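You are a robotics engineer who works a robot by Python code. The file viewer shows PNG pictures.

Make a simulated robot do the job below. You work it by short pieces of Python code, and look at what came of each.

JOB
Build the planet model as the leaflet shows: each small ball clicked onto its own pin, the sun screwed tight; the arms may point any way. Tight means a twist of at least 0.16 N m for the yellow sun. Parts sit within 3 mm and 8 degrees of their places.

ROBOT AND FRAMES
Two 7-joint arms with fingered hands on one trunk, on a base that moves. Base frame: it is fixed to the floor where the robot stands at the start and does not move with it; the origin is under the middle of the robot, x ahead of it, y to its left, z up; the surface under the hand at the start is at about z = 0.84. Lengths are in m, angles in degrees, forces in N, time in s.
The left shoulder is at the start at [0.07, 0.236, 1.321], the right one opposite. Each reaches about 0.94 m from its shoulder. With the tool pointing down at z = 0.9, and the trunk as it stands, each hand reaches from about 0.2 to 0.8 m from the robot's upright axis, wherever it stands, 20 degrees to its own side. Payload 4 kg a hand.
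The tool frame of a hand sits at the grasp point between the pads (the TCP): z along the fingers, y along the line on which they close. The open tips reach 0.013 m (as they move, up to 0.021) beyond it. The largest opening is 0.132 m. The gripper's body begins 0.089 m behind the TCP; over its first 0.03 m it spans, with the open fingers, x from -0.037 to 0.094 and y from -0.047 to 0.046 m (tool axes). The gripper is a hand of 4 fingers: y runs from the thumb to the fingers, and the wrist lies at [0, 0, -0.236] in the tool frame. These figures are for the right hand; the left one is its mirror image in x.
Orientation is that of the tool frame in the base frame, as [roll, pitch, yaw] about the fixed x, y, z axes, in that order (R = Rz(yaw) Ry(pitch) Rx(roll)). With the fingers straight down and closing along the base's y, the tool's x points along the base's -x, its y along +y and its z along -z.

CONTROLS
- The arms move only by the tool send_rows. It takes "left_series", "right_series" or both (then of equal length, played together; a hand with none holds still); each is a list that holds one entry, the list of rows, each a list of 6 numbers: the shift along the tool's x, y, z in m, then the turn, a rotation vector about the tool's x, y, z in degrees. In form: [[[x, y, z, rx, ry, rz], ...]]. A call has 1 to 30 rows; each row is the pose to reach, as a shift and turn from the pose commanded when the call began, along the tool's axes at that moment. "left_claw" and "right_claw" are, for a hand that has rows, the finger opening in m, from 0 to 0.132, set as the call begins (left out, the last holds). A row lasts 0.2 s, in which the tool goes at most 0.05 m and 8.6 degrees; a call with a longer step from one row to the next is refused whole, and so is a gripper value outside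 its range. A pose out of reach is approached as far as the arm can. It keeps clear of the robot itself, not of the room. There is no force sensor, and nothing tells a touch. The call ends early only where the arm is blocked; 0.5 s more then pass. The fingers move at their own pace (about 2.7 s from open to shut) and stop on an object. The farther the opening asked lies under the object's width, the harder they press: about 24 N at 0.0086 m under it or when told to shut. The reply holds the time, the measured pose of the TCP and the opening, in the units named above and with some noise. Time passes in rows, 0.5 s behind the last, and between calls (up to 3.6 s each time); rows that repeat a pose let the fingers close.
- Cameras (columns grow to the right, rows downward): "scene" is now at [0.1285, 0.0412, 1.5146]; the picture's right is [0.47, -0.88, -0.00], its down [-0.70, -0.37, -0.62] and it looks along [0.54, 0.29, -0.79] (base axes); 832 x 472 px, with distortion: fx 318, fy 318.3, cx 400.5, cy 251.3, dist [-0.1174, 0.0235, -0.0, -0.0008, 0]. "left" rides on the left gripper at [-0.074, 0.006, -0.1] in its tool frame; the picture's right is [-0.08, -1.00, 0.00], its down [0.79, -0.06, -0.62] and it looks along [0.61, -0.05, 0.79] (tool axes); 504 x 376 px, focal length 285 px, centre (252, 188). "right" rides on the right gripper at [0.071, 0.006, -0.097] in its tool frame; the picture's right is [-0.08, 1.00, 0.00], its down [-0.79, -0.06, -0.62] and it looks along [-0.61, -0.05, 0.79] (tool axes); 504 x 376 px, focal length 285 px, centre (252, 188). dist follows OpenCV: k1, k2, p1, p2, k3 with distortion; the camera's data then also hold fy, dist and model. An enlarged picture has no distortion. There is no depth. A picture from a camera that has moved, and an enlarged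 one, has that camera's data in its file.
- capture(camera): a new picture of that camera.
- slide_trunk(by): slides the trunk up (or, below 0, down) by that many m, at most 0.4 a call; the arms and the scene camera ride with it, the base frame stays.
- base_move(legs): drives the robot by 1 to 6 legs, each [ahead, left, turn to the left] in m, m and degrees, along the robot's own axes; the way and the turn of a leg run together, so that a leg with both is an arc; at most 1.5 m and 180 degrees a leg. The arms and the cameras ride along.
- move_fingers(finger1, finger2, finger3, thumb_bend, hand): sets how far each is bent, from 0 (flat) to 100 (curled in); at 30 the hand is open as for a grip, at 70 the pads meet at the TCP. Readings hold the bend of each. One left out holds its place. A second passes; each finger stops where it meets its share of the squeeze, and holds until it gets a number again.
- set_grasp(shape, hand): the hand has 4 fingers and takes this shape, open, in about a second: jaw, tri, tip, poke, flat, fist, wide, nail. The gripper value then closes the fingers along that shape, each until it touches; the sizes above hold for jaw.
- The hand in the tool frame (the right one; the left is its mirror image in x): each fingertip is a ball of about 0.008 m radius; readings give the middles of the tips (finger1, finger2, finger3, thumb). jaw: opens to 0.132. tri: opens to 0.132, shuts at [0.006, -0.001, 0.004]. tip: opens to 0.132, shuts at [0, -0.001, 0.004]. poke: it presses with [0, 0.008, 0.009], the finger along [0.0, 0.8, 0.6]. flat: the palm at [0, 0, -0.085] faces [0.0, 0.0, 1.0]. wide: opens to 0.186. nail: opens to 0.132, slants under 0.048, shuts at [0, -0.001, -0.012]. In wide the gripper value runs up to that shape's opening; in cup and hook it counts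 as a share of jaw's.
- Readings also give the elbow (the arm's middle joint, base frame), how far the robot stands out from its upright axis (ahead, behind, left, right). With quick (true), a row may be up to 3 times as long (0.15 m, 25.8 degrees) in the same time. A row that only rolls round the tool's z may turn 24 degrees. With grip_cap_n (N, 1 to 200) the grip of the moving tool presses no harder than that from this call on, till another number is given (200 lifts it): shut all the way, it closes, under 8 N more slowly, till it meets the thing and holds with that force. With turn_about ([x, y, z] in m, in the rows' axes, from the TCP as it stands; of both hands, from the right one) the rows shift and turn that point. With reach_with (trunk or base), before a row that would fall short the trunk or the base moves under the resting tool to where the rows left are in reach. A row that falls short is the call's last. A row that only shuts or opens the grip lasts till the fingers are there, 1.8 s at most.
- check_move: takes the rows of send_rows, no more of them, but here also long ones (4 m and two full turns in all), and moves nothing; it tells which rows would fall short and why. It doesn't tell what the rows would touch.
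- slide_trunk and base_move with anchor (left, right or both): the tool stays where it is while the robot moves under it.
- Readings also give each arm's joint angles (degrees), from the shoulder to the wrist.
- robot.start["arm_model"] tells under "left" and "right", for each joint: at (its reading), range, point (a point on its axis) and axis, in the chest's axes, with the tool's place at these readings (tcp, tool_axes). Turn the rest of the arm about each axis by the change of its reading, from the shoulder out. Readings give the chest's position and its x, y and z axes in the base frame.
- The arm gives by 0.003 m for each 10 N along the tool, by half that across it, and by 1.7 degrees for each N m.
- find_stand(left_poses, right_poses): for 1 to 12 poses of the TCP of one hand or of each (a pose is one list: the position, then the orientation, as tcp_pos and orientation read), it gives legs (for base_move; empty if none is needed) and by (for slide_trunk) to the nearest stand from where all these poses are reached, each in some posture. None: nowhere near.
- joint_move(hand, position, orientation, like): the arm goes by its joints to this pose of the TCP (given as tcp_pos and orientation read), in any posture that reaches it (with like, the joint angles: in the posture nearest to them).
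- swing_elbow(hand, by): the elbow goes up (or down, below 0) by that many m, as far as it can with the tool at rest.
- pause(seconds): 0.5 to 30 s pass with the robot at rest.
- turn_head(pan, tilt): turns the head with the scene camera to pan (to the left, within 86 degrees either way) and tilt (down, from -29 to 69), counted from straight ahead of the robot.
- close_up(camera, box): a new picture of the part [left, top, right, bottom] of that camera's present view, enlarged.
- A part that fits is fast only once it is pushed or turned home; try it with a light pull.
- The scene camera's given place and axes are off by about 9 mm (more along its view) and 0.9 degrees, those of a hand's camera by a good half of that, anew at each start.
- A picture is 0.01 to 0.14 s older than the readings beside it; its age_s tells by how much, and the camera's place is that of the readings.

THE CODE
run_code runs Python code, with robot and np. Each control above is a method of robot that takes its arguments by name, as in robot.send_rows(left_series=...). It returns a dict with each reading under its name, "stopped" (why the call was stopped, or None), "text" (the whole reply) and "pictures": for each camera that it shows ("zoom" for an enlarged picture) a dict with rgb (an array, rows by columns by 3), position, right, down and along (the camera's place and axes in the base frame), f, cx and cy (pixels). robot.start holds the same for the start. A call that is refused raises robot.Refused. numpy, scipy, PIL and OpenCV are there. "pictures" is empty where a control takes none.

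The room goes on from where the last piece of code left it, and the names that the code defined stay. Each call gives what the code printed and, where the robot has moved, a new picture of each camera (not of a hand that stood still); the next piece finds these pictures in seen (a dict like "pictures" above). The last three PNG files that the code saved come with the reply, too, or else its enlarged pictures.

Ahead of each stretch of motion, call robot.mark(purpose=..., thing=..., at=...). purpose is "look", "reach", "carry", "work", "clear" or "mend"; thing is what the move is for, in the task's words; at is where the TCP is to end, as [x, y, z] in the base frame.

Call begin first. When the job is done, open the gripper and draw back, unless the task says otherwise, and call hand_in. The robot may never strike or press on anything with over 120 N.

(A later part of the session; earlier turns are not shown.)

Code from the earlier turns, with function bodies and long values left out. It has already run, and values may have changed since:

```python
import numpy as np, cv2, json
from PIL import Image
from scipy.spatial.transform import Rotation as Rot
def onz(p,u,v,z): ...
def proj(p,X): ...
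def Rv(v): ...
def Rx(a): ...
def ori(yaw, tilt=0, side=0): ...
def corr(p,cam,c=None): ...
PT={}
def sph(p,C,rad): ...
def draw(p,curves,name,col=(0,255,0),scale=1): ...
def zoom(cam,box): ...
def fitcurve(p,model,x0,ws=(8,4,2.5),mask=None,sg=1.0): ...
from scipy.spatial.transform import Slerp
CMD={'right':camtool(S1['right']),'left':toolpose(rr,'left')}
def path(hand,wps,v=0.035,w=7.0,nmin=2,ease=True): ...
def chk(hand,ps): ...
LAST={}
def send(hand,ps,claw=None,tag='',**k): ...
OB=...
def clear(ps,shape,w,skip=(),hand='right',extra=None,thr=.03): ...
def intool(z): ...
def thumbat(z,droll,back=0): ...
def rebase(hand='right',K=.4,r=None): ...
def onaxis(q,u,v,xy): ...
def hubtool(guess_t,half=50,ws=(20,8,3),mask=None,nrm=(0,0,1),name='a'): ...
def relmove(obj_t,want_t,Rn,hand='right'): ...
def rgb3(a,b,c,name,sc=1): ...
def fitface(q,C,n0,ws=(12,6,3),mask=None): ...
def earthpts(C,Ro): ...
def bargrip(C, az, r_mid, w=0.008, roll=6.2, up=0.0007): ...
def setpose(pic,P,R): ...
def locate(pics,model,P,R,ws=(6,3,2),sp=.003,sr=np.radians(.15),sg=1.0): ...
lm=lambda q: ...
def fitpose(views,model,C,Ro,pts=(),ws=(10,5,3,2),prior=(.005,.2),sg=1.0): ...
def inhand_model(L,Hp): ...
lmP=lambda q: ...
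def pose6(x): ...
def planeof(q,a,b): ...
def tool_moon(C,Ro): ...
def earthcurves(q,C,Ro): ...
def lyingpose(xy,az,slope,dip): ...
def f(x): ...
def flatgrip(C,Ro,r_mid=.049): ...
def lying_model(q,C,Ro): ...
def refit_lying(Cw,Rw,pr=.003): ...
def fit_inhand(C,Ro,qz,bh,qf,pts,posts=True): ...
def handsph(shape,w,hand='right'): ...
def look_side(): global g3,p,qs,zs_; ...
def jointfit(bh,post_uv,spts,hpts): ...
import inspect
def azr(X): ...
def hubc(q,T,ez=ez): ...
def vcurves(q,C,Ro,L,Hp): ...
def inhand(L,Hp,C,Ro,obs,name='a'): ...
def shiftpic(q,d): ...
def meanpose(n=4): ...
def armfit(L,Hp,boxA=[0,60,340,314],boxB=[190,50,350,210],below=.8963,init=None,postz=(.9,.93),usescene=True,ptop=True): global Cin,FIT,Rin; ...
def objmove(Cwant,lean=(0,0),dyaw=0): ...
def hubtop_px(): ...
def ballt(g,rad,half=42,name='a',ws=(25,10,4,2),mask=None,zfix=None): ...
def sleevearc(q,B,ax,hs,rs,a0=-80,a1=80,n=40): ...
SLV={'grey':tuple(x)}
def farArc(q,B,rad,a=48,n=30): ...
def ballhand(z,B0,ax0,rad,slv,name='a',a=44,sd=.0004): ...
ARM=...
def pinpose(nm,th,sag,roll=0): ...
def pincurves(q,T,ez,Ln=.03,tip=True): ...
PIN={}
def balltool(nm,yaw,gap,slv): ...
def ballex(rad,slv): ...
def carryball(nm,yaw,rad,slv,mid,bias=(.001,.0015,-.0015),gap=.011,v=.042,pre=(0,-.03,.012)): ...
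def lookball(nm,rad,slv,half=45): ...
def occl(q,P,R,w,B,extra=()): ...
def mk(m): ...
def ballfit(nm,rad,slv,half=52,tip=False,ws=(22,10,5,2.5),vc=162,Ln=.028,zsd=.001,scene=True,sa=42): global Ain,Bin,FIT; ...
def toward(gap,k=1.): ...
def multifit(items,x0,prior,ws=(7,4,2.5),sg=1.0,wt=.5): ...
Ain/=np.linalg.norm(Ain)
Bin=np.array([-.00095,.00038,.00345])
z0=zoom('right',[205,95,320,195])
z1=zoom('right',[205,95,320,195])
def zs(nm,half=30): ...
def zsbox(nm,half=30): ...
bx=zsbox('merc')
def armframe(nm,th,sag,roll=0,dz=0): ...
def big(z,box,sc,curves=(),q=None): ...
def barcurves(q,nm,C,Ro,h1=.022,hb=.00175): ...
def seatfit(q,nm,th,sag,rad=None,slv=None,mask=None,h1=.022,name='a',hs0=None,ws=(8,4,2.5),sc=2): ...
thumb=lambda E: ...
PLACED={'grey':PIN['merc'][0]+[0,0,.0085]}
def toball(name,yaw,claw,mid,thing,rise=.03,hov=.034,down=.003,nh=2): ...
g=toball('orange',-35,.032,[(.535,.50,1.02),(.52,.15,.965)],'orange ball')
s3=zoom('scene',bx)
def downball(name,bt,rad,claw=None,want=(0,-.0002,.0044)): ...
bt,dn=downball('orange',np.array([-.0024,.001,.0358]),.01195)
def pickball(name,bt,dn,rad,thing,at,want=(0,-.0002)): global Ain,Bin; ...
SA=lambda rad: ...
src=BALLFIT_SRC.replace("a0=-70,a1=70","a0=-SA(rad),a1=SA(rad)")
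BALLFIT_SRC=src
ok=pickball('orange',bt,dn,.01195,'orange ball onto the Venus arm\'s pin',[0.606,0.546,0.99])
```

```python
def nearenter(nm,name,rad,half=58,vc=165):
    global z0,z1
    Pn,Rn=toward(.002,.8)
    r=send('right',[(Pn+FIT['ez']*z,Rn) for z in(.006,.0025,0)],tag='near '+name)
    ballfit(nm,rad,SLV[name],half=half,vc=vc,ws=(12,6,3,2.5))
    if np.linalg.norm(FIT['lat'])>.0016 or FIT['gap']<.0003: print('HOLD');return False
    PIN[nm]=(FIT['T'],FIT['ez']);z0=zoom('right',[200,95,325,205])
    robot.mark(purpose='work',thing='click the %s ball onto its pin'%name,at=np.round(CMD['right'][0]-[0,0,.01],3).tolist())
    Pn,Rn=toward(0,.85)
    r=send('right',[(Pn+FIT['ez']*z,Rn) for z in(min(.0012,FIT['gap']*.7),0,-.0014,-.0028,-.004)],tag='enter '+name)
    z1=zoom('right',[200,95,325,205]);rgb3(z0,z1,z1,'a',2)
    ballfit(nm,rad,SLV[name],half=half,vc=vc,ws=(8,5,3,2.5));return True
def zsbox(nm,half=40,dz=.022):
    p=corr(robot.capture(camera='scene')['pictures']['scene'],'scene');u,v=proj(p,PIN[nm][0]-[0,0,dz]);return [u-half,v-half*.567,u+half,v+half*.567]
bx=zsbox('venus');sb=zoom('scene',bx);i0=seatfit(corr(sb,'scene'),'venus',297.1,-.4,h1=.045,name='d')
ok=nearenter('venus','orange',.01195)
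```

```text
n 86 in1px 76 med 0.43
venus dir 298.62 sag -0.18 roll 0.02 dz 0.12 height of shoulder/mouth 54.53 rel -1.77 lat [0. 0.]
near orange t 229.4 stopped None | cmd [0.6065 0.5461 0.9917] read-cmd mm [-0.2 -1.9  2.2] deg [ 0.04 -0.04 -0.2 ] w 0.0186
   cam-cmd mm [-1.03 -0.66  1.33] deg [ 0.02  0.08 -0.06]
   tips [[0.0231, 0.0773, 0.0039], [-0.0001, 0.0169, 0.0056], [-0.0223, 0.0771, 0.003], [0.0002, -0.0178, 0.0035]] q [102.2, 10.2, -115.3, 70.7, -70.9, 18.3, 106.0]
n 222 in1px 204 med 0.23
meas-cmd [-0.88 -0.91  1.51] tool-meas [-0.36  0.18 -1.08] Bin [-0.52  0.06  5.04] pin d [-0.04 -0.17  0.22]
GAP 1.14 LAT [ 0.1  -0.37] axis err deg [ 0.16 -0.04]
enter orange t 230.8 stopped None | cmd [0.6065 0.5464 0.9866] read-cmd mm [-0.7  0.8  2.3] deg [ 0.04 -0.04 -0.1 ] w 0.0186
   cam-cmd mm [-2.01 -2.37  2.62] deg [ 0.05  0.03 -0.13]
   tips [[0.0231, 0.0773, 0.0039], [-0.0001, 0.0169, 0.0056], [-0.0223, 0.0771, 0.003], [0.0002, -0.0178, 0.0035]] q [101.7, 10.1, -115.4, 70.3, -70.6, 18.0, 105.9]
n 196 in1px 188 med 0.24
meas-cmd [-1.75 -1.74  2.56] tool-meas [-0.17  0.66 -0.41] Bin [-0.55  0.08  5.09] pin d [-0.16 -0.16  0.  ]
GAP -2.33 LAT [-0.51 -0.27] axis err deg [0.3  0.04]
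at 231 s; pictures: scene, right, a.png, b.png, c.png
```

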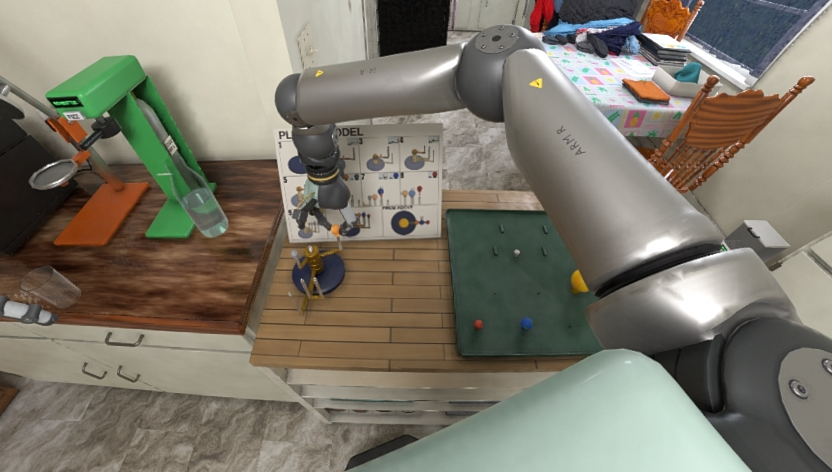

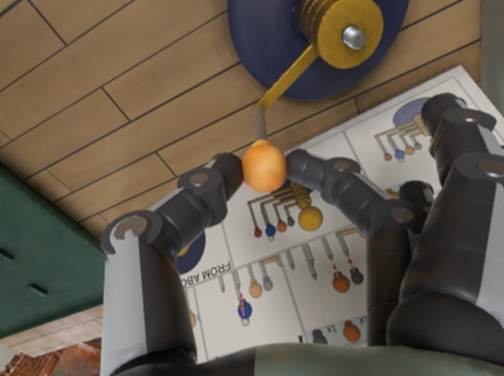

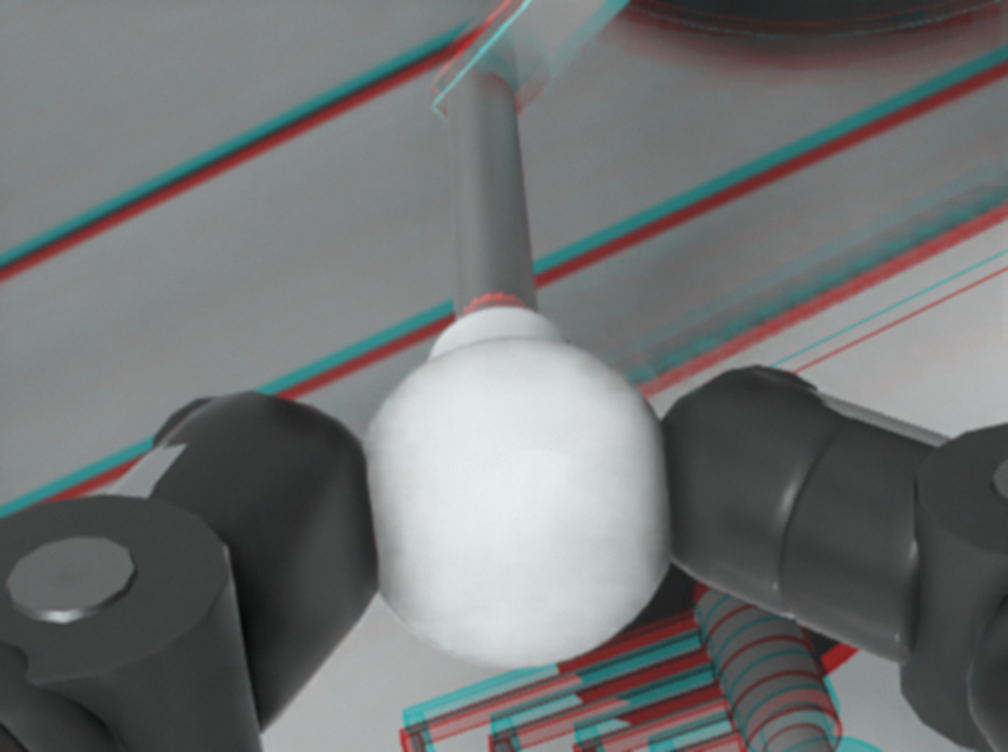

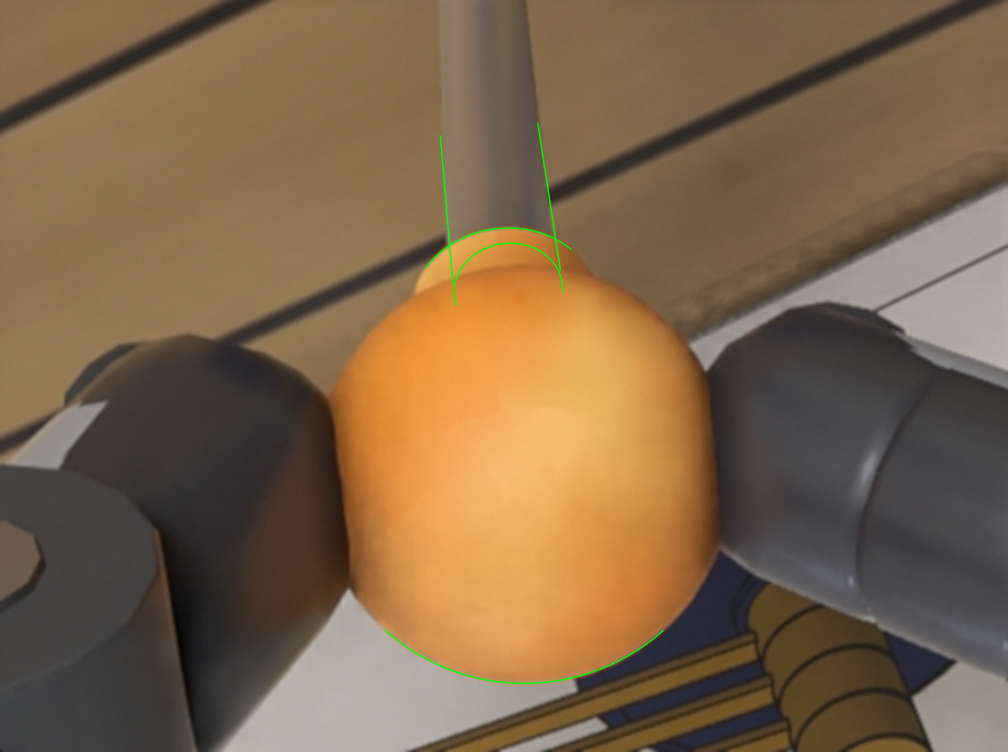

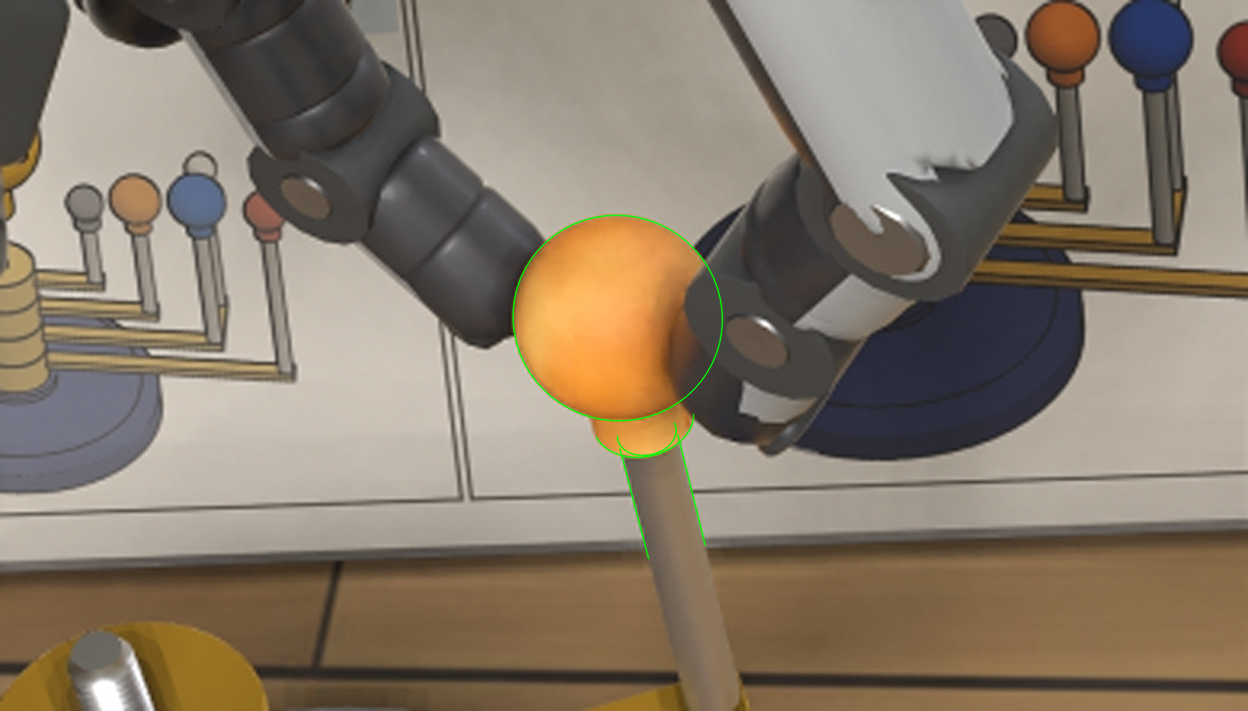

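```python
def pressrows(th,depth,out,tilt,n=5):
    Pc,Rc=CMD['right'];er=np.array([np.cos(np.radians(th)),np.sin(np.radians(th)),0]);et=np.cross([0,0,1.],er);M=Pc+Rc@(Bin+Ain*.016);o=[]
    for s in np.arange(1,n+1)/n:
        f=min(1,s/.6);dR=Rv(et*np.radians(tilt)*f);o.append((M+dR@(Pc-M)+er*out*f-FIT['ez']*depth*s,dR@Rc))
    return o
def seat(nm,name,rad,th,sag,h1=.035,**k):
    z=zoom('scene',bx);q=corr(z,'scene');Pm,Rm,sd=meanpose();print('meas-cmd',np.round((Pm-CMD['right'][0])*1e3,1))
    m=occl(q,Pm,Rm,LAST['r']['right_gripper_width'],Pm+Rm@Bin)
    seatfit(q,nm,th,sag,rad,SLV[name],mk(m),h1=h1,**{'ws':(12,6,3,2.5),'name':'c','sc':1.6,**k});return z
r=send('right',pressrows(298.5,.0097,.002,2.),tag='press orange')
z2=zoom('right',[200,95,325,205]);rgb3(z1,z2,z2,'a',2)
sp=seat('venus','orange',.01195,298.5,1.8,hs0=.0555)
```

```text
press orange t 232.2 stopped None | cmd [0.6078 0.5439 0.9769] read-cmd mm [ 0.9 -0.3  8.5] deg [ 0.08 -0.45 -0.22] w 0.0196
   cam-cmd mm [ 0.07 -0.11  7.74] deg [ 0.19 -0.43 -0.26]
   tips [[0.0231, 0.0773, 0.0039], [-0.0001, 0.0169, 0.0056], [-0.0223, 0.0771, 0.003], [0.0002, -0.0178, 0.0035]] q [101.4, 11.9, -115.9, 71.8, -67.9, 17.8, 106.3]
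meas-cmd [ 0.2 -0.2  7.9]
n 134 in1px 99 med 0.44
venus dir 299.53 sag 2.59 roll 0.19 dz 0.31 height of shoulder/mouth 56.34 rel 0.84 lat [-0.13 -0.08]
at 232 s; pictures: scene, right, a.png, c.png
```

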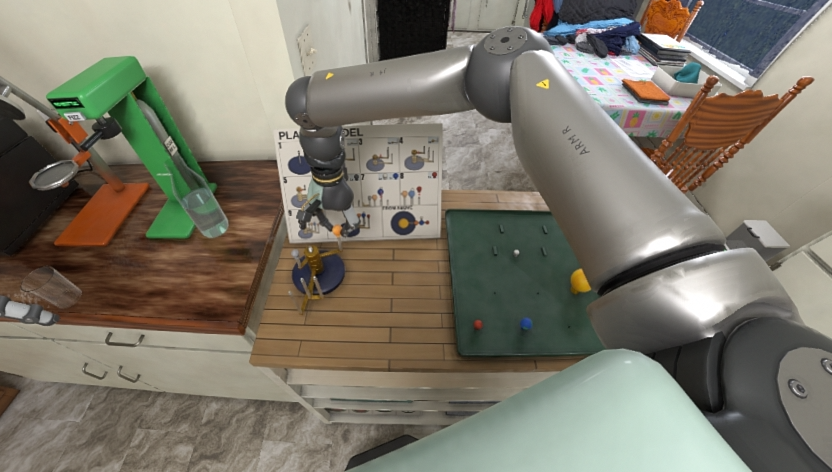

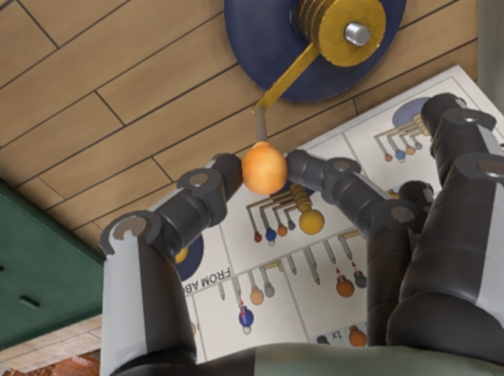

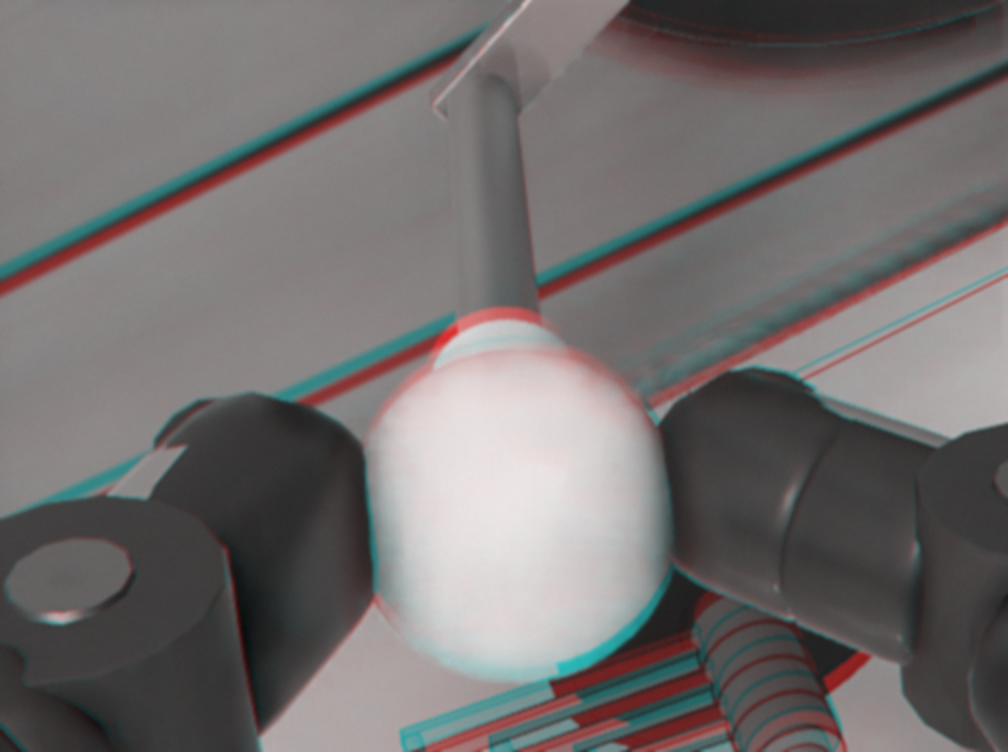

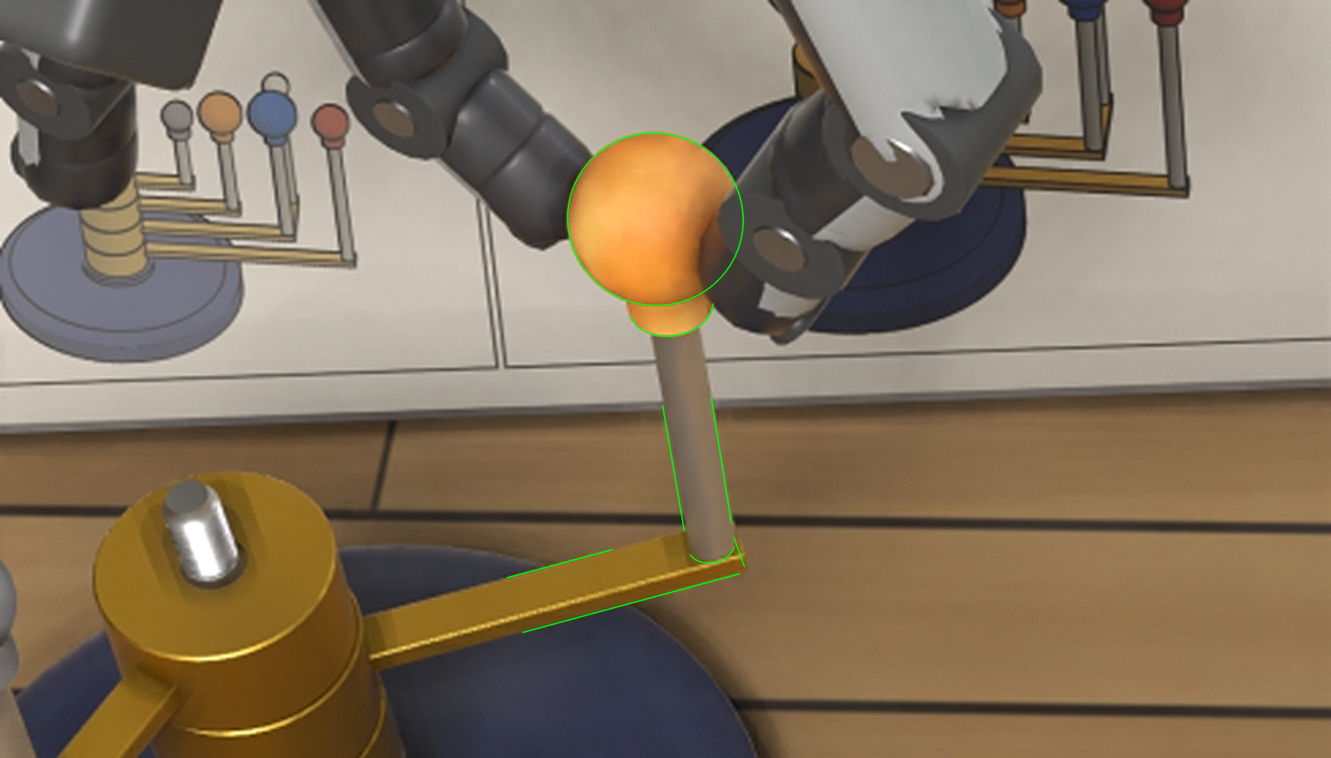

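```python
def seat2(nm,name,rad,th,sag,roll=0,h1=None,hs0=None,ws=(10,5,3,2.5),box=(195,75,335,205),hbar=True):
    zc,L,Hp,off,_=ARM[nm];slv=SLV[name];hs0=Hp-.0055 if hs0 is None else hs0;h1=h1 or Hp-.02
    Pm,Rm,sd=meanpose();w=LAST['r']['right_gripper_width'];zh=zoom('right',box);q=corr(zoom('scene',bx),'scene')
    def ob(x):
        C,Ro=armframe(nm,th+np.degrees(x[0]),sag+np.degrees(x[1]),roll+np.degrees(x[2]),x[3]);C=C+np.r_[x[10:12],0];F=C+Ro@np.array([L,off,0]);ez=Ro[:,2]
        return C,Ro,F,ez,F+ez*(hs0+x[4]+slv[0])+Ro@np.r_[x[5:7],0]
    x0=np.zeros(12);B=ob(x0)[4]
    # start the hand's place from the ball it holds
    Bh,_=ballhand(zoom('right',[212,118,312,200]),Bin,Ain,rad,slv,name='a',a=48,sd=.001);x0[7:10]=B-Rm@Bh-Pm
    ph=lambda x:setpose(zh,Pm+x[7:10],Rm);ms=mk(occl(q,Pm,Rm,w,B))
    mh=mk(occl(ph(x0),Pm+x0[7:10],Rm,w,B-ob(x0)[3]*.03,[(B,rad),(B-ob(x0)[3]*(slv[0]-.002),slv[1])]))
    def bar(x,q_,h):
        C,Ro,F,ez,B=ob(x);cs=barcurves(q_,nm,C,Ro,h);return cs if (hbar or q_ is q) else cs[:3]
    items=[(lambda x:q,lambda x,q_:bar(x,q_,h1),ms),(lambda x:q,lambda x,q_:[sph(q_,ob(x)[4],rad),sleevearc(q_,ob(x)[2],ob(x)[3],hs0+x[4],slv[1],-80,80,20)],ms),
           (ph,lambda x,q_:bar(x,q_,Hp-.012),mh),(ph,lambda x,q_:[farArc(q_,ob(x)[4],rad,45),sleevearc(q_,ob(x)[2],ob(x)[3],hs0+x[4],slv[1],-SA(rad),SA(rad),20)],None)]
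    x=multifit(items,x0,lambda x:np.r_[x[0]/.1,x[1]/.03,x[2]/.03,x[3]/.0005,x[4]/.005,x[5:7]/.0002,x[7:9]/.002,(x[9]+.0006)/.001,x[10:12]/.0004],ws=ws)
    print(nm,'dir',round(th+np.degrees(x[0]),2),'sag',round(sag+np.degrees(x[1]),2),'roll',round(roll+np.degrees(x[2]),2),'dz',round(x[3]*1e3,2),'MOUTH above nominal seat',round((hs0+x[4]-Hp+.0055)*1e3,2),'tool-meas',np.round(x[7:10]*1e3,2),'meas-cmd',np.round((Pm-CMD['right'][0])*1e3,1))
    draw(q,items[0][1](x,q)+items[1][1](x,q),'c',scale=1.6);qh=ph(x);draw(qh,items[2][1](x,qh)+items[3][1](x,qh),'b',scale=2);return x
x=seat2('venus','orange',.01195,299.5,2.5,0,hs0=.057)
```

```text
n 70 in1px 70 med 0.18
ball [-1.46  0.    4.39] axis tilt deg [ 0.8  -0.67] mouth [-1.21 -0.21 22.44]
n 250 in1px 232 med 0.24
venus dir 299.16 sag 2.01 roll 1.4 dz 0.28 MOUTH above nominal seat 1.38 tool-meas [-0.98 -0.52 -1.47] meas-cmd [ 0.2 -0.2  7.9]
at 232 s; pictures: a.png, c.png, b.png
```

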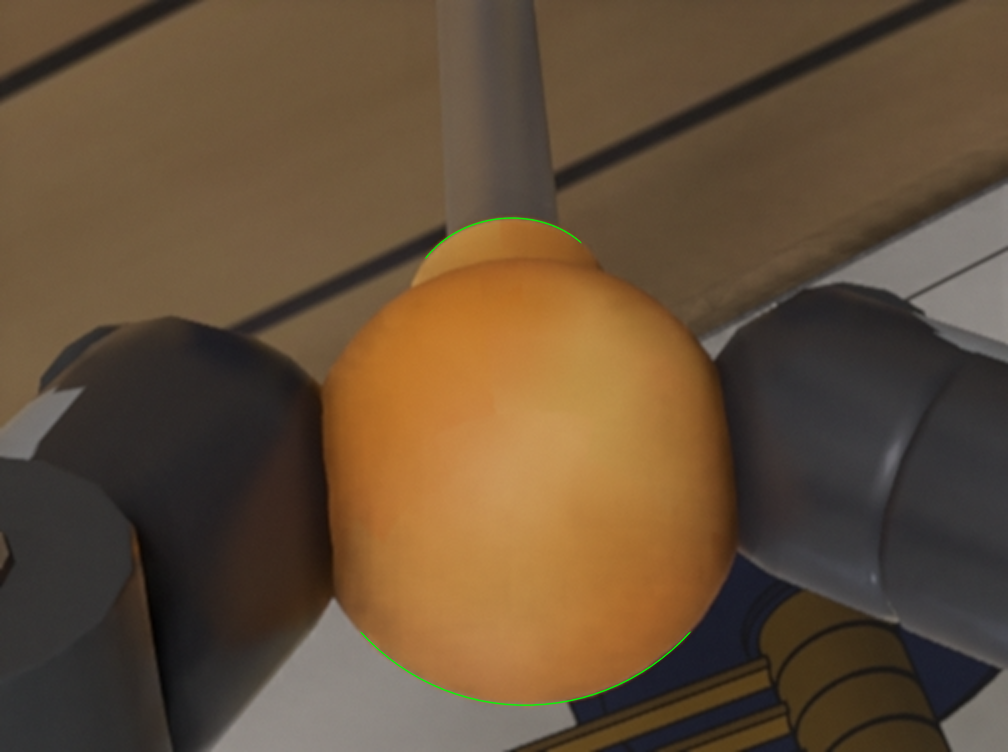

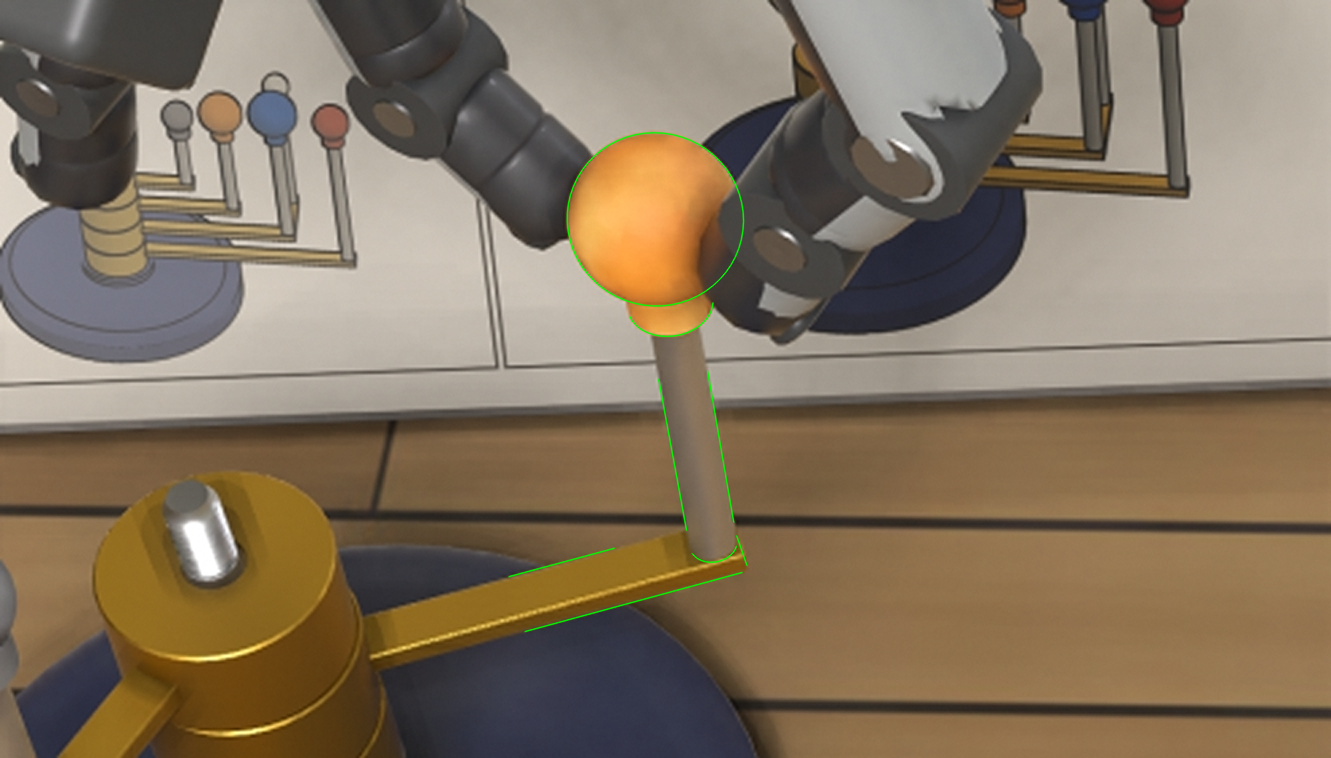

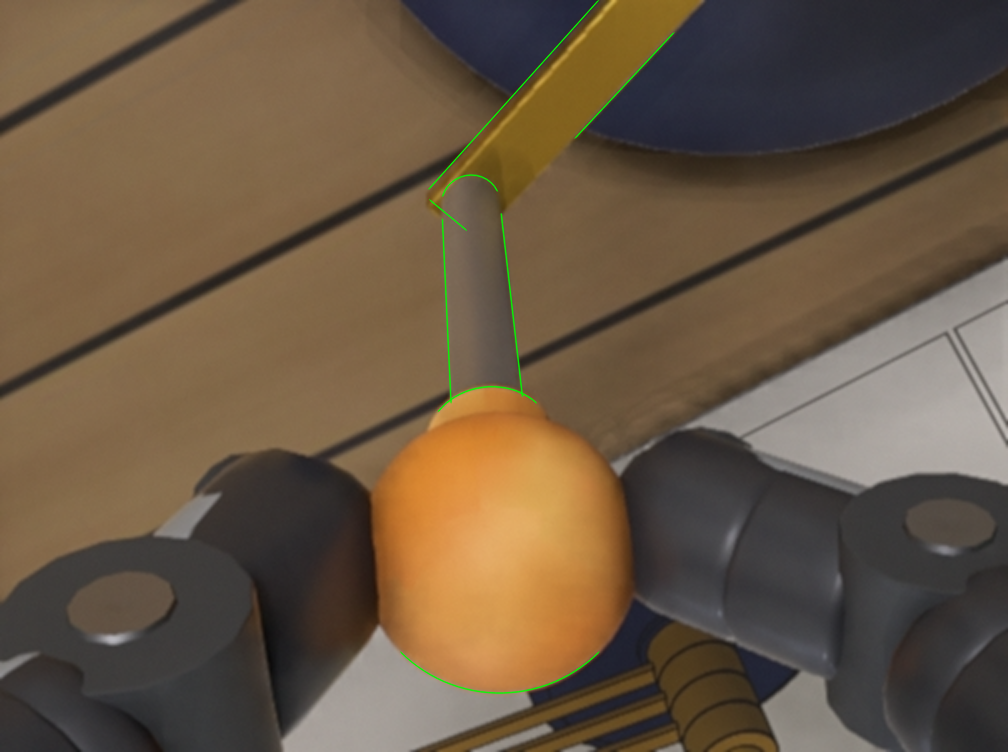

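```python
Bin,Ain=ballhand(zoom('right',[212,118,312,200]),Bin,Ain,.01195,SLV['orange'],a=48,sd=.001)
r=send('right',pressrows(298.5,-.0115,-.0025,-2.3,n=4),tag='pull orange')
z3=zoom('right',[200,95,325,205]);x=seat2('venus','orange',.01195,298.8,-1,1,hs0=.0575);rgb3(z2,z3,z3,'a',2)
```

```text
n 70 in1px 70 med 0.21
ball [-1.46  0.01  4.38] axis tilt deg [ 0.79 -0.68] mouth [-1.21 -0.21 22.43]
pull orange t 233.5 stopped None | cmd [0.6062 0.5469 0.9883] read-cmd mm [-1.   0.2  2. ] deg [0.11 0.15 0.09] w 0.0194
   cam-cmd mm [-2.66 -0.25  1.67] deg [0.25 0.26 0.16]
   tips [[0.0231, 0.0773, 0.0039], [-0.0001, 0.0169, 0.0056], [-0.0223, 0.0771, 0.003], [0.0002, -0.0178, 0.0035]] q [102.2, 9.9, -116.3, 70.7, -69.9, 18.5, 106.3]
n 70 in1px 70 med 0.06
ball [-0.57  0.11  5.02] axis tilt deg [-1.55 -1.28] mouth [-1.06 -0.29 23.06]
n 243 in1px 221 med 0.25
venus dir 298.54 sag -1.49 roll 1.46 dz 0.29 MOUTH above nominal seat 1.19 tool-meas [ 0.48  0.05 -1.6 ] meas-cmd [-2.3 -0.2  1.7]
at 233 s; pictures: scene, right, c.png, b.png, a.png
```

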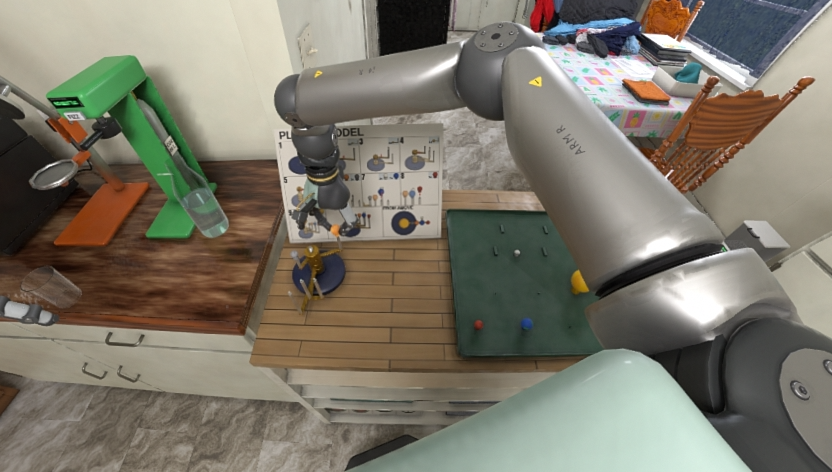

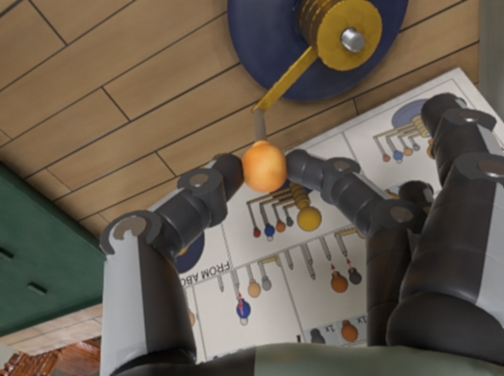

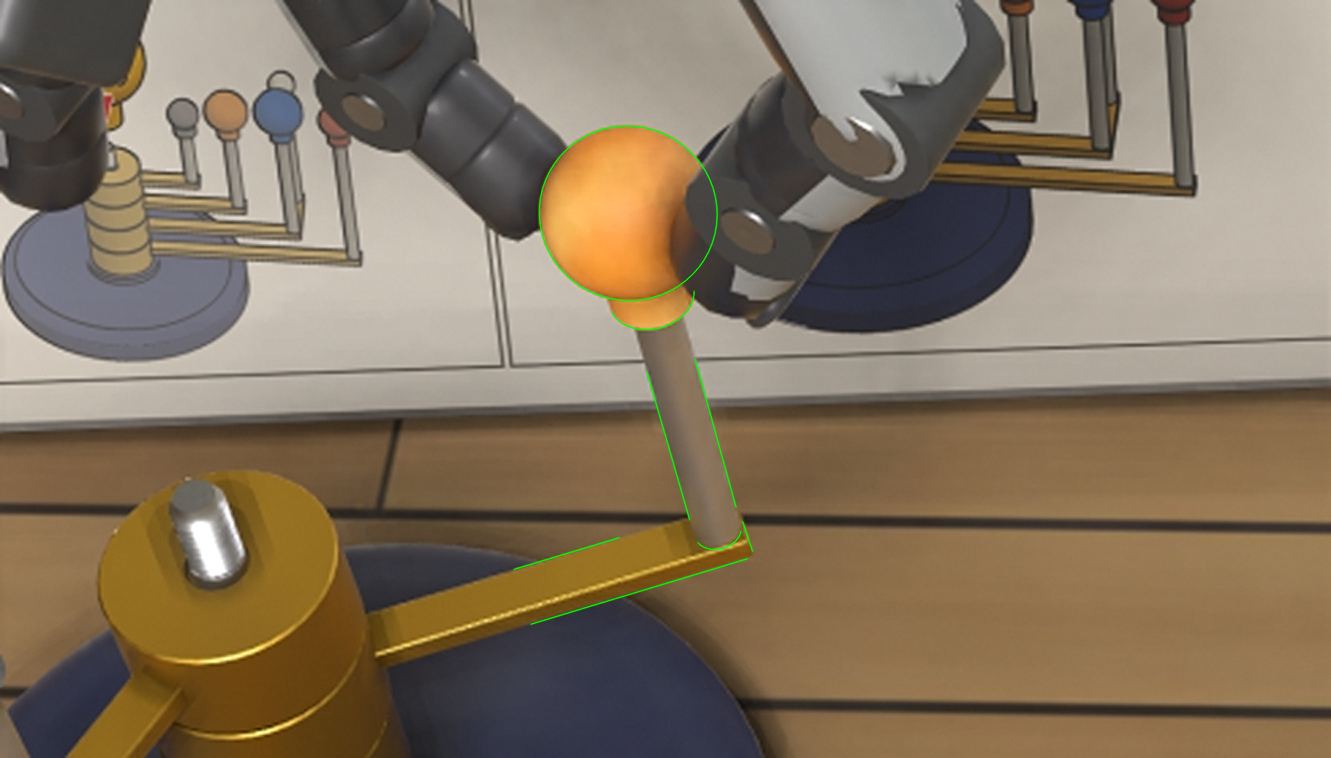

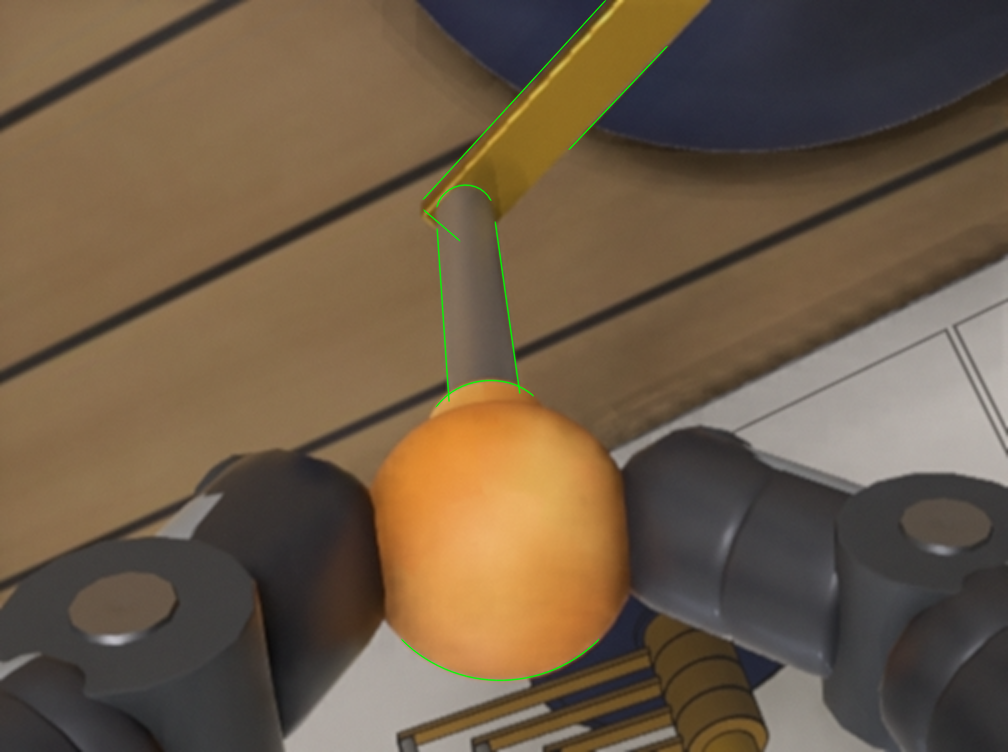

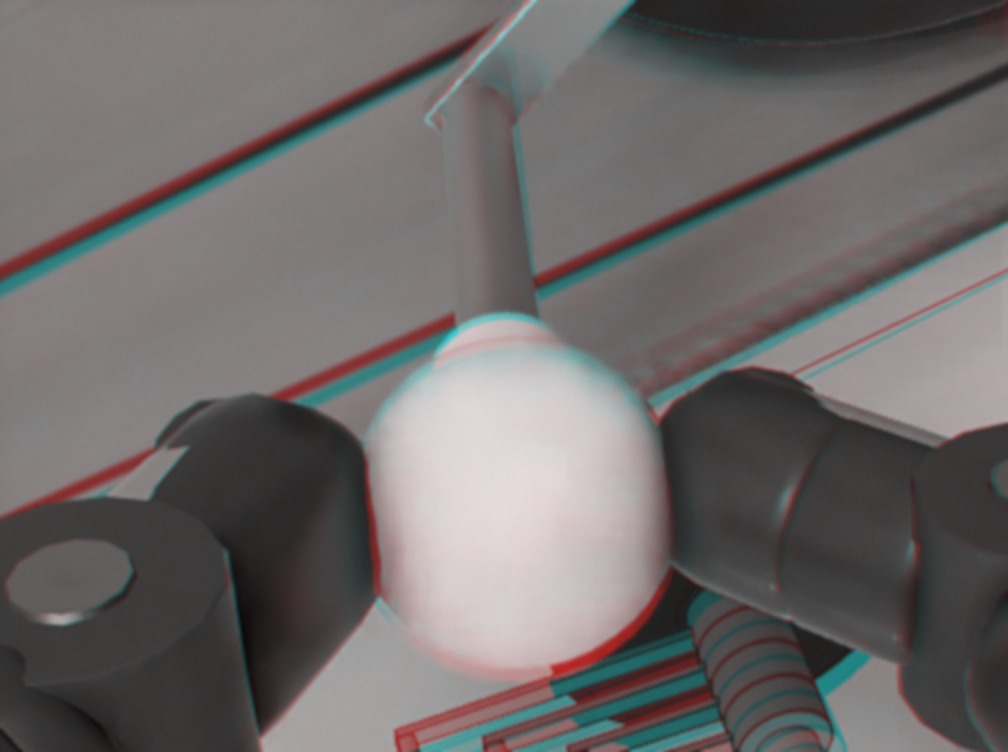

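```python
Bin,Ain=ballhand(zoom('right',[212,118,312,200]),Bin,Ain,.01195,SLV['orange'],a=48,sd=.001)
r=send('right',pressrows(298.5,-.0022,0,0,n=2),tag='pull orange 2')
z4=zoom('right',[200,95,325,205]);x=seat2('venus','orange',.01195,298.6,-1.7,1,hs0=.0575);rgb3(z3,z4,z4,'a',2)
```

```text
n 70 in1px 70 med 0.03
ball [-0.57  0.11  5.02] axis tilt deg [-1.56 -1.34] mouth [-1.06 -0.31 23.06]
pull orange 2 t 234.4 stopped None | cmd [0.6062 0.5469 0.9905] read-cmd mm [-1.3 -0.3  1.9] deg [0.11 0.15 0.09] w 0.0181
   cam-cmd mm [-1.56 -0.93  1.31] deg [0.06 0.2  0.13]
   tips [[0.0231, 0.0773, 0.0039], [-0.0001, 0.0169, 0.0056], [-0.0223, 0.0771, 0.003], [0.0002, -0.0178, 0.0035]] q [102.3, 9.7, -116.1, 70.6, -70.1, 18.6, 106.3]
n 70 in1px 70 med 0.03
ball [-0.12  0.4   5.38] axis tilt deg [-2.28 -1.64] mouth [-0.84 -0.11 23.41]
n 244 in1px 225 med 0.25
venus dir 298.68 sag -1.97 roll 1.22 dz 0.32 MOUTH above nominal seat 1.08 tool-meas [-0.47  1.21 -1.79] meas-cmd [-1.5 -0.8  1.4]
at 234 s; pictures: scene, c.png, b.png, a.png
```

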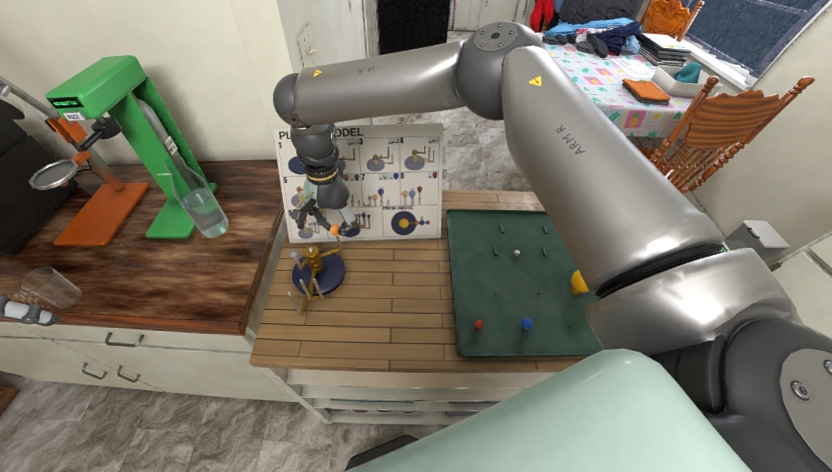

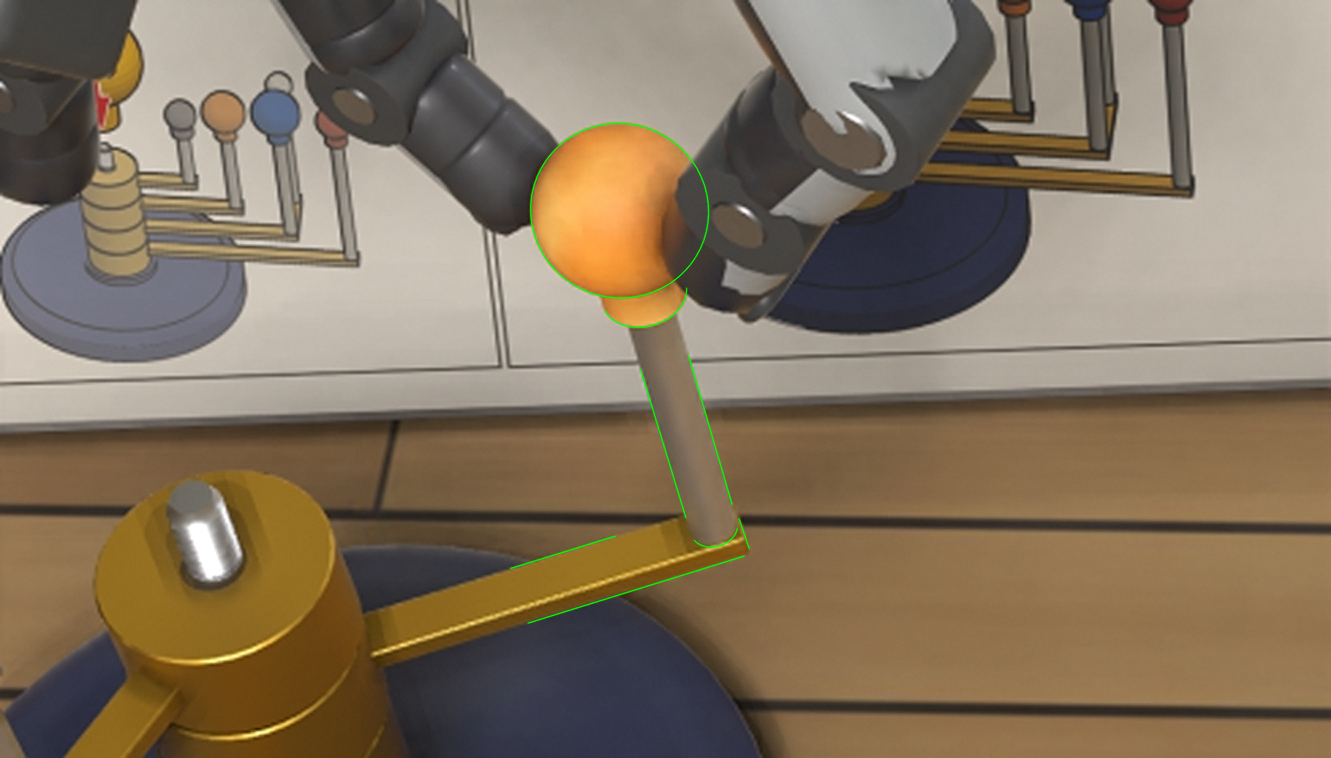

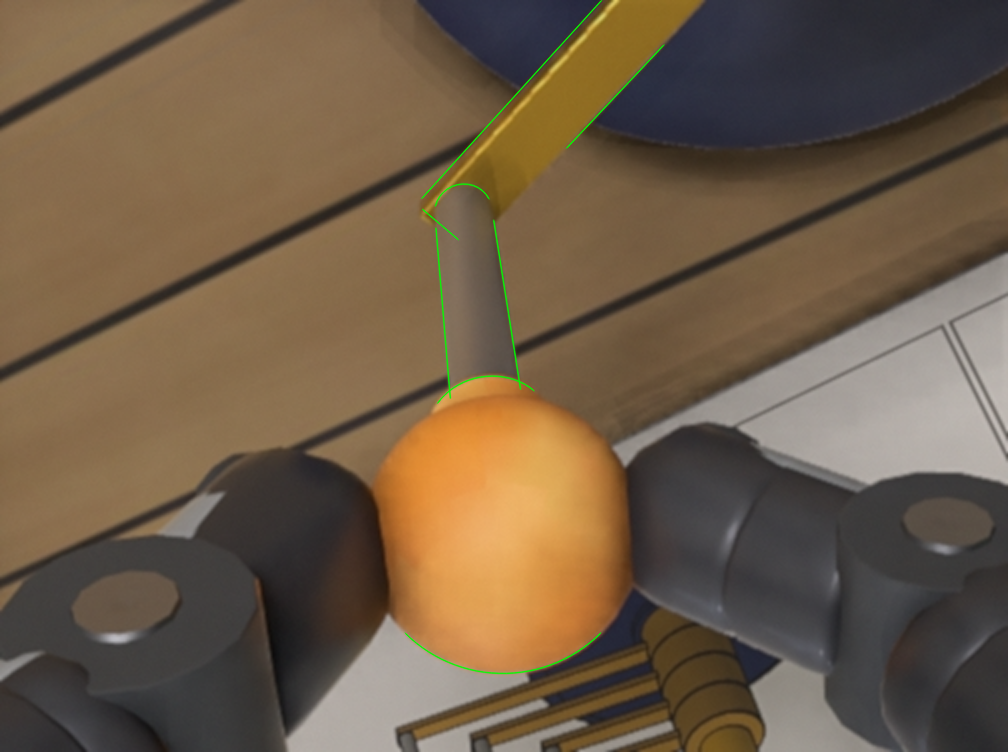

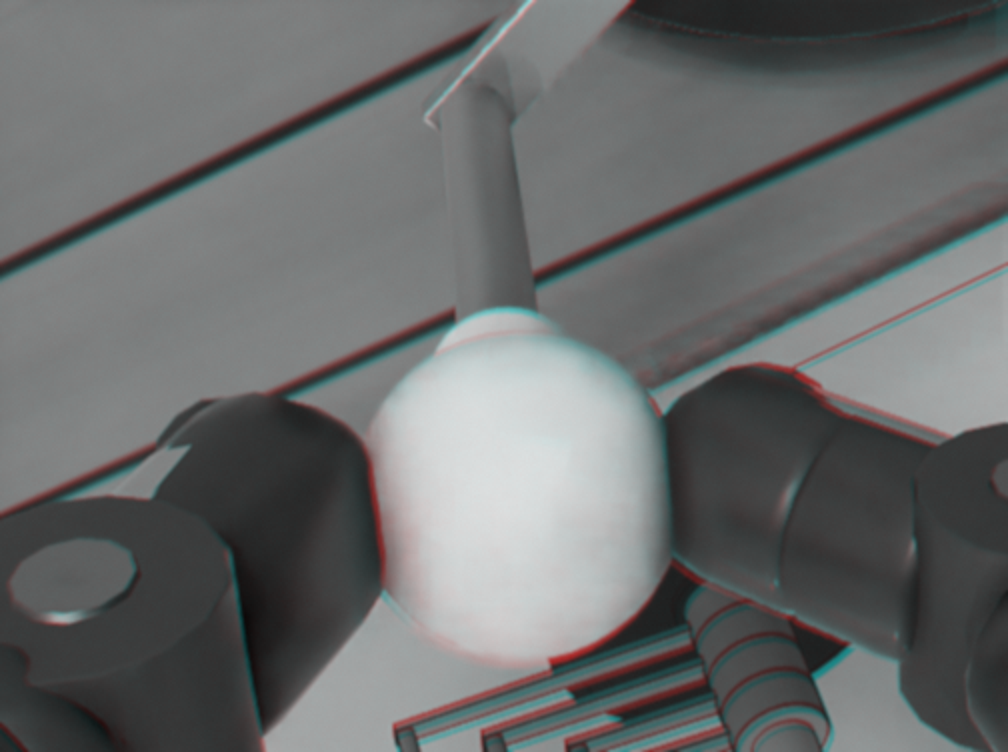

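```python
p=corr(robot.capture(camera='scene')['pictures']['scene'],'scene')
for uv in((494,252),(501,230),(544,230),(544,252)): print(onz(p,uv[0]+1,uv[1]-1,.851))
PLACED['orange']=np.array([.606,.546,.981]);OB['orange']=(np.array([PLACED['orange']]),.012)
g=toball('white',-8,.031,[(.62,.44,1.025),(.675,.22,.965)],'white ball',down=.004)
bt,z=ballt(g,.00735,zfix=g[2],half=36)
bxo=bx;i3=seatfit(corr(zoom('scene',bx),'scene'),'venus',298.6,-.3,.01195,SLV['orange'],None,h1=.04,ws=(12,6,3,2.5),name='b',sc=1.5,hs0=.056)
z=zoom('right',[150,60,480,306]);Image.fromarray(z['rgb']).resize((1008,752)).save('c.png')
```

```text
[0.702 0.156 0.851]
[0.7851 0.1322 0.851 ]
[0.804  0.0054 0.851 ]
[0.7216 0.0171 0.851 ]
clearances {}
19 rows: every row is in reach
right fingertips at the last pose, as now bent (base frame): [[0.686, 0.178, 0.891], [0.7, 0.116, 0.89], [0.731, 0.173, 0.892], [0.695, 0.081, 0.892]]
at grasp:
clearances {}
to white t 239.2 stopped None | cmd [0.6994 0.1003 0.8929] read-cmd mm [-2.6 -2.8  0.1] deg [-0.03 -0.2  -0.3 ] w 0.0296
   cam-cmd mm [-2.78 -1.87  1.76] deg [ 0.   -0.16 -0.28]
   tips [[0.0228, 0.1032, -0.0122], [-0.0005, 0.0239, 0.0065], [-0.0226, 0.1036, -0.0125], [0.0001, -0.0247, 0.0038]] q [97.2, 68.4, -122.0, 87.8, -64.6, 3.4, 57.6]
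expected [-1.4785  1.2801 35.4302]
at z prior [-1.75  1.02 35.43]
ball in tool [-3.07  1.04 37.79] (54, 60, 0.17)
n 149 in1px 113 med 0.29
venus dir 299.17 sag -0.02 roll 0.23 dz 0.23 height of shoulder/mouth 55.79 rel -0.21 lat [-0.13 -0.1 ]
at 239 s; pictures: scene, right, a.png, b.png, c.png
```

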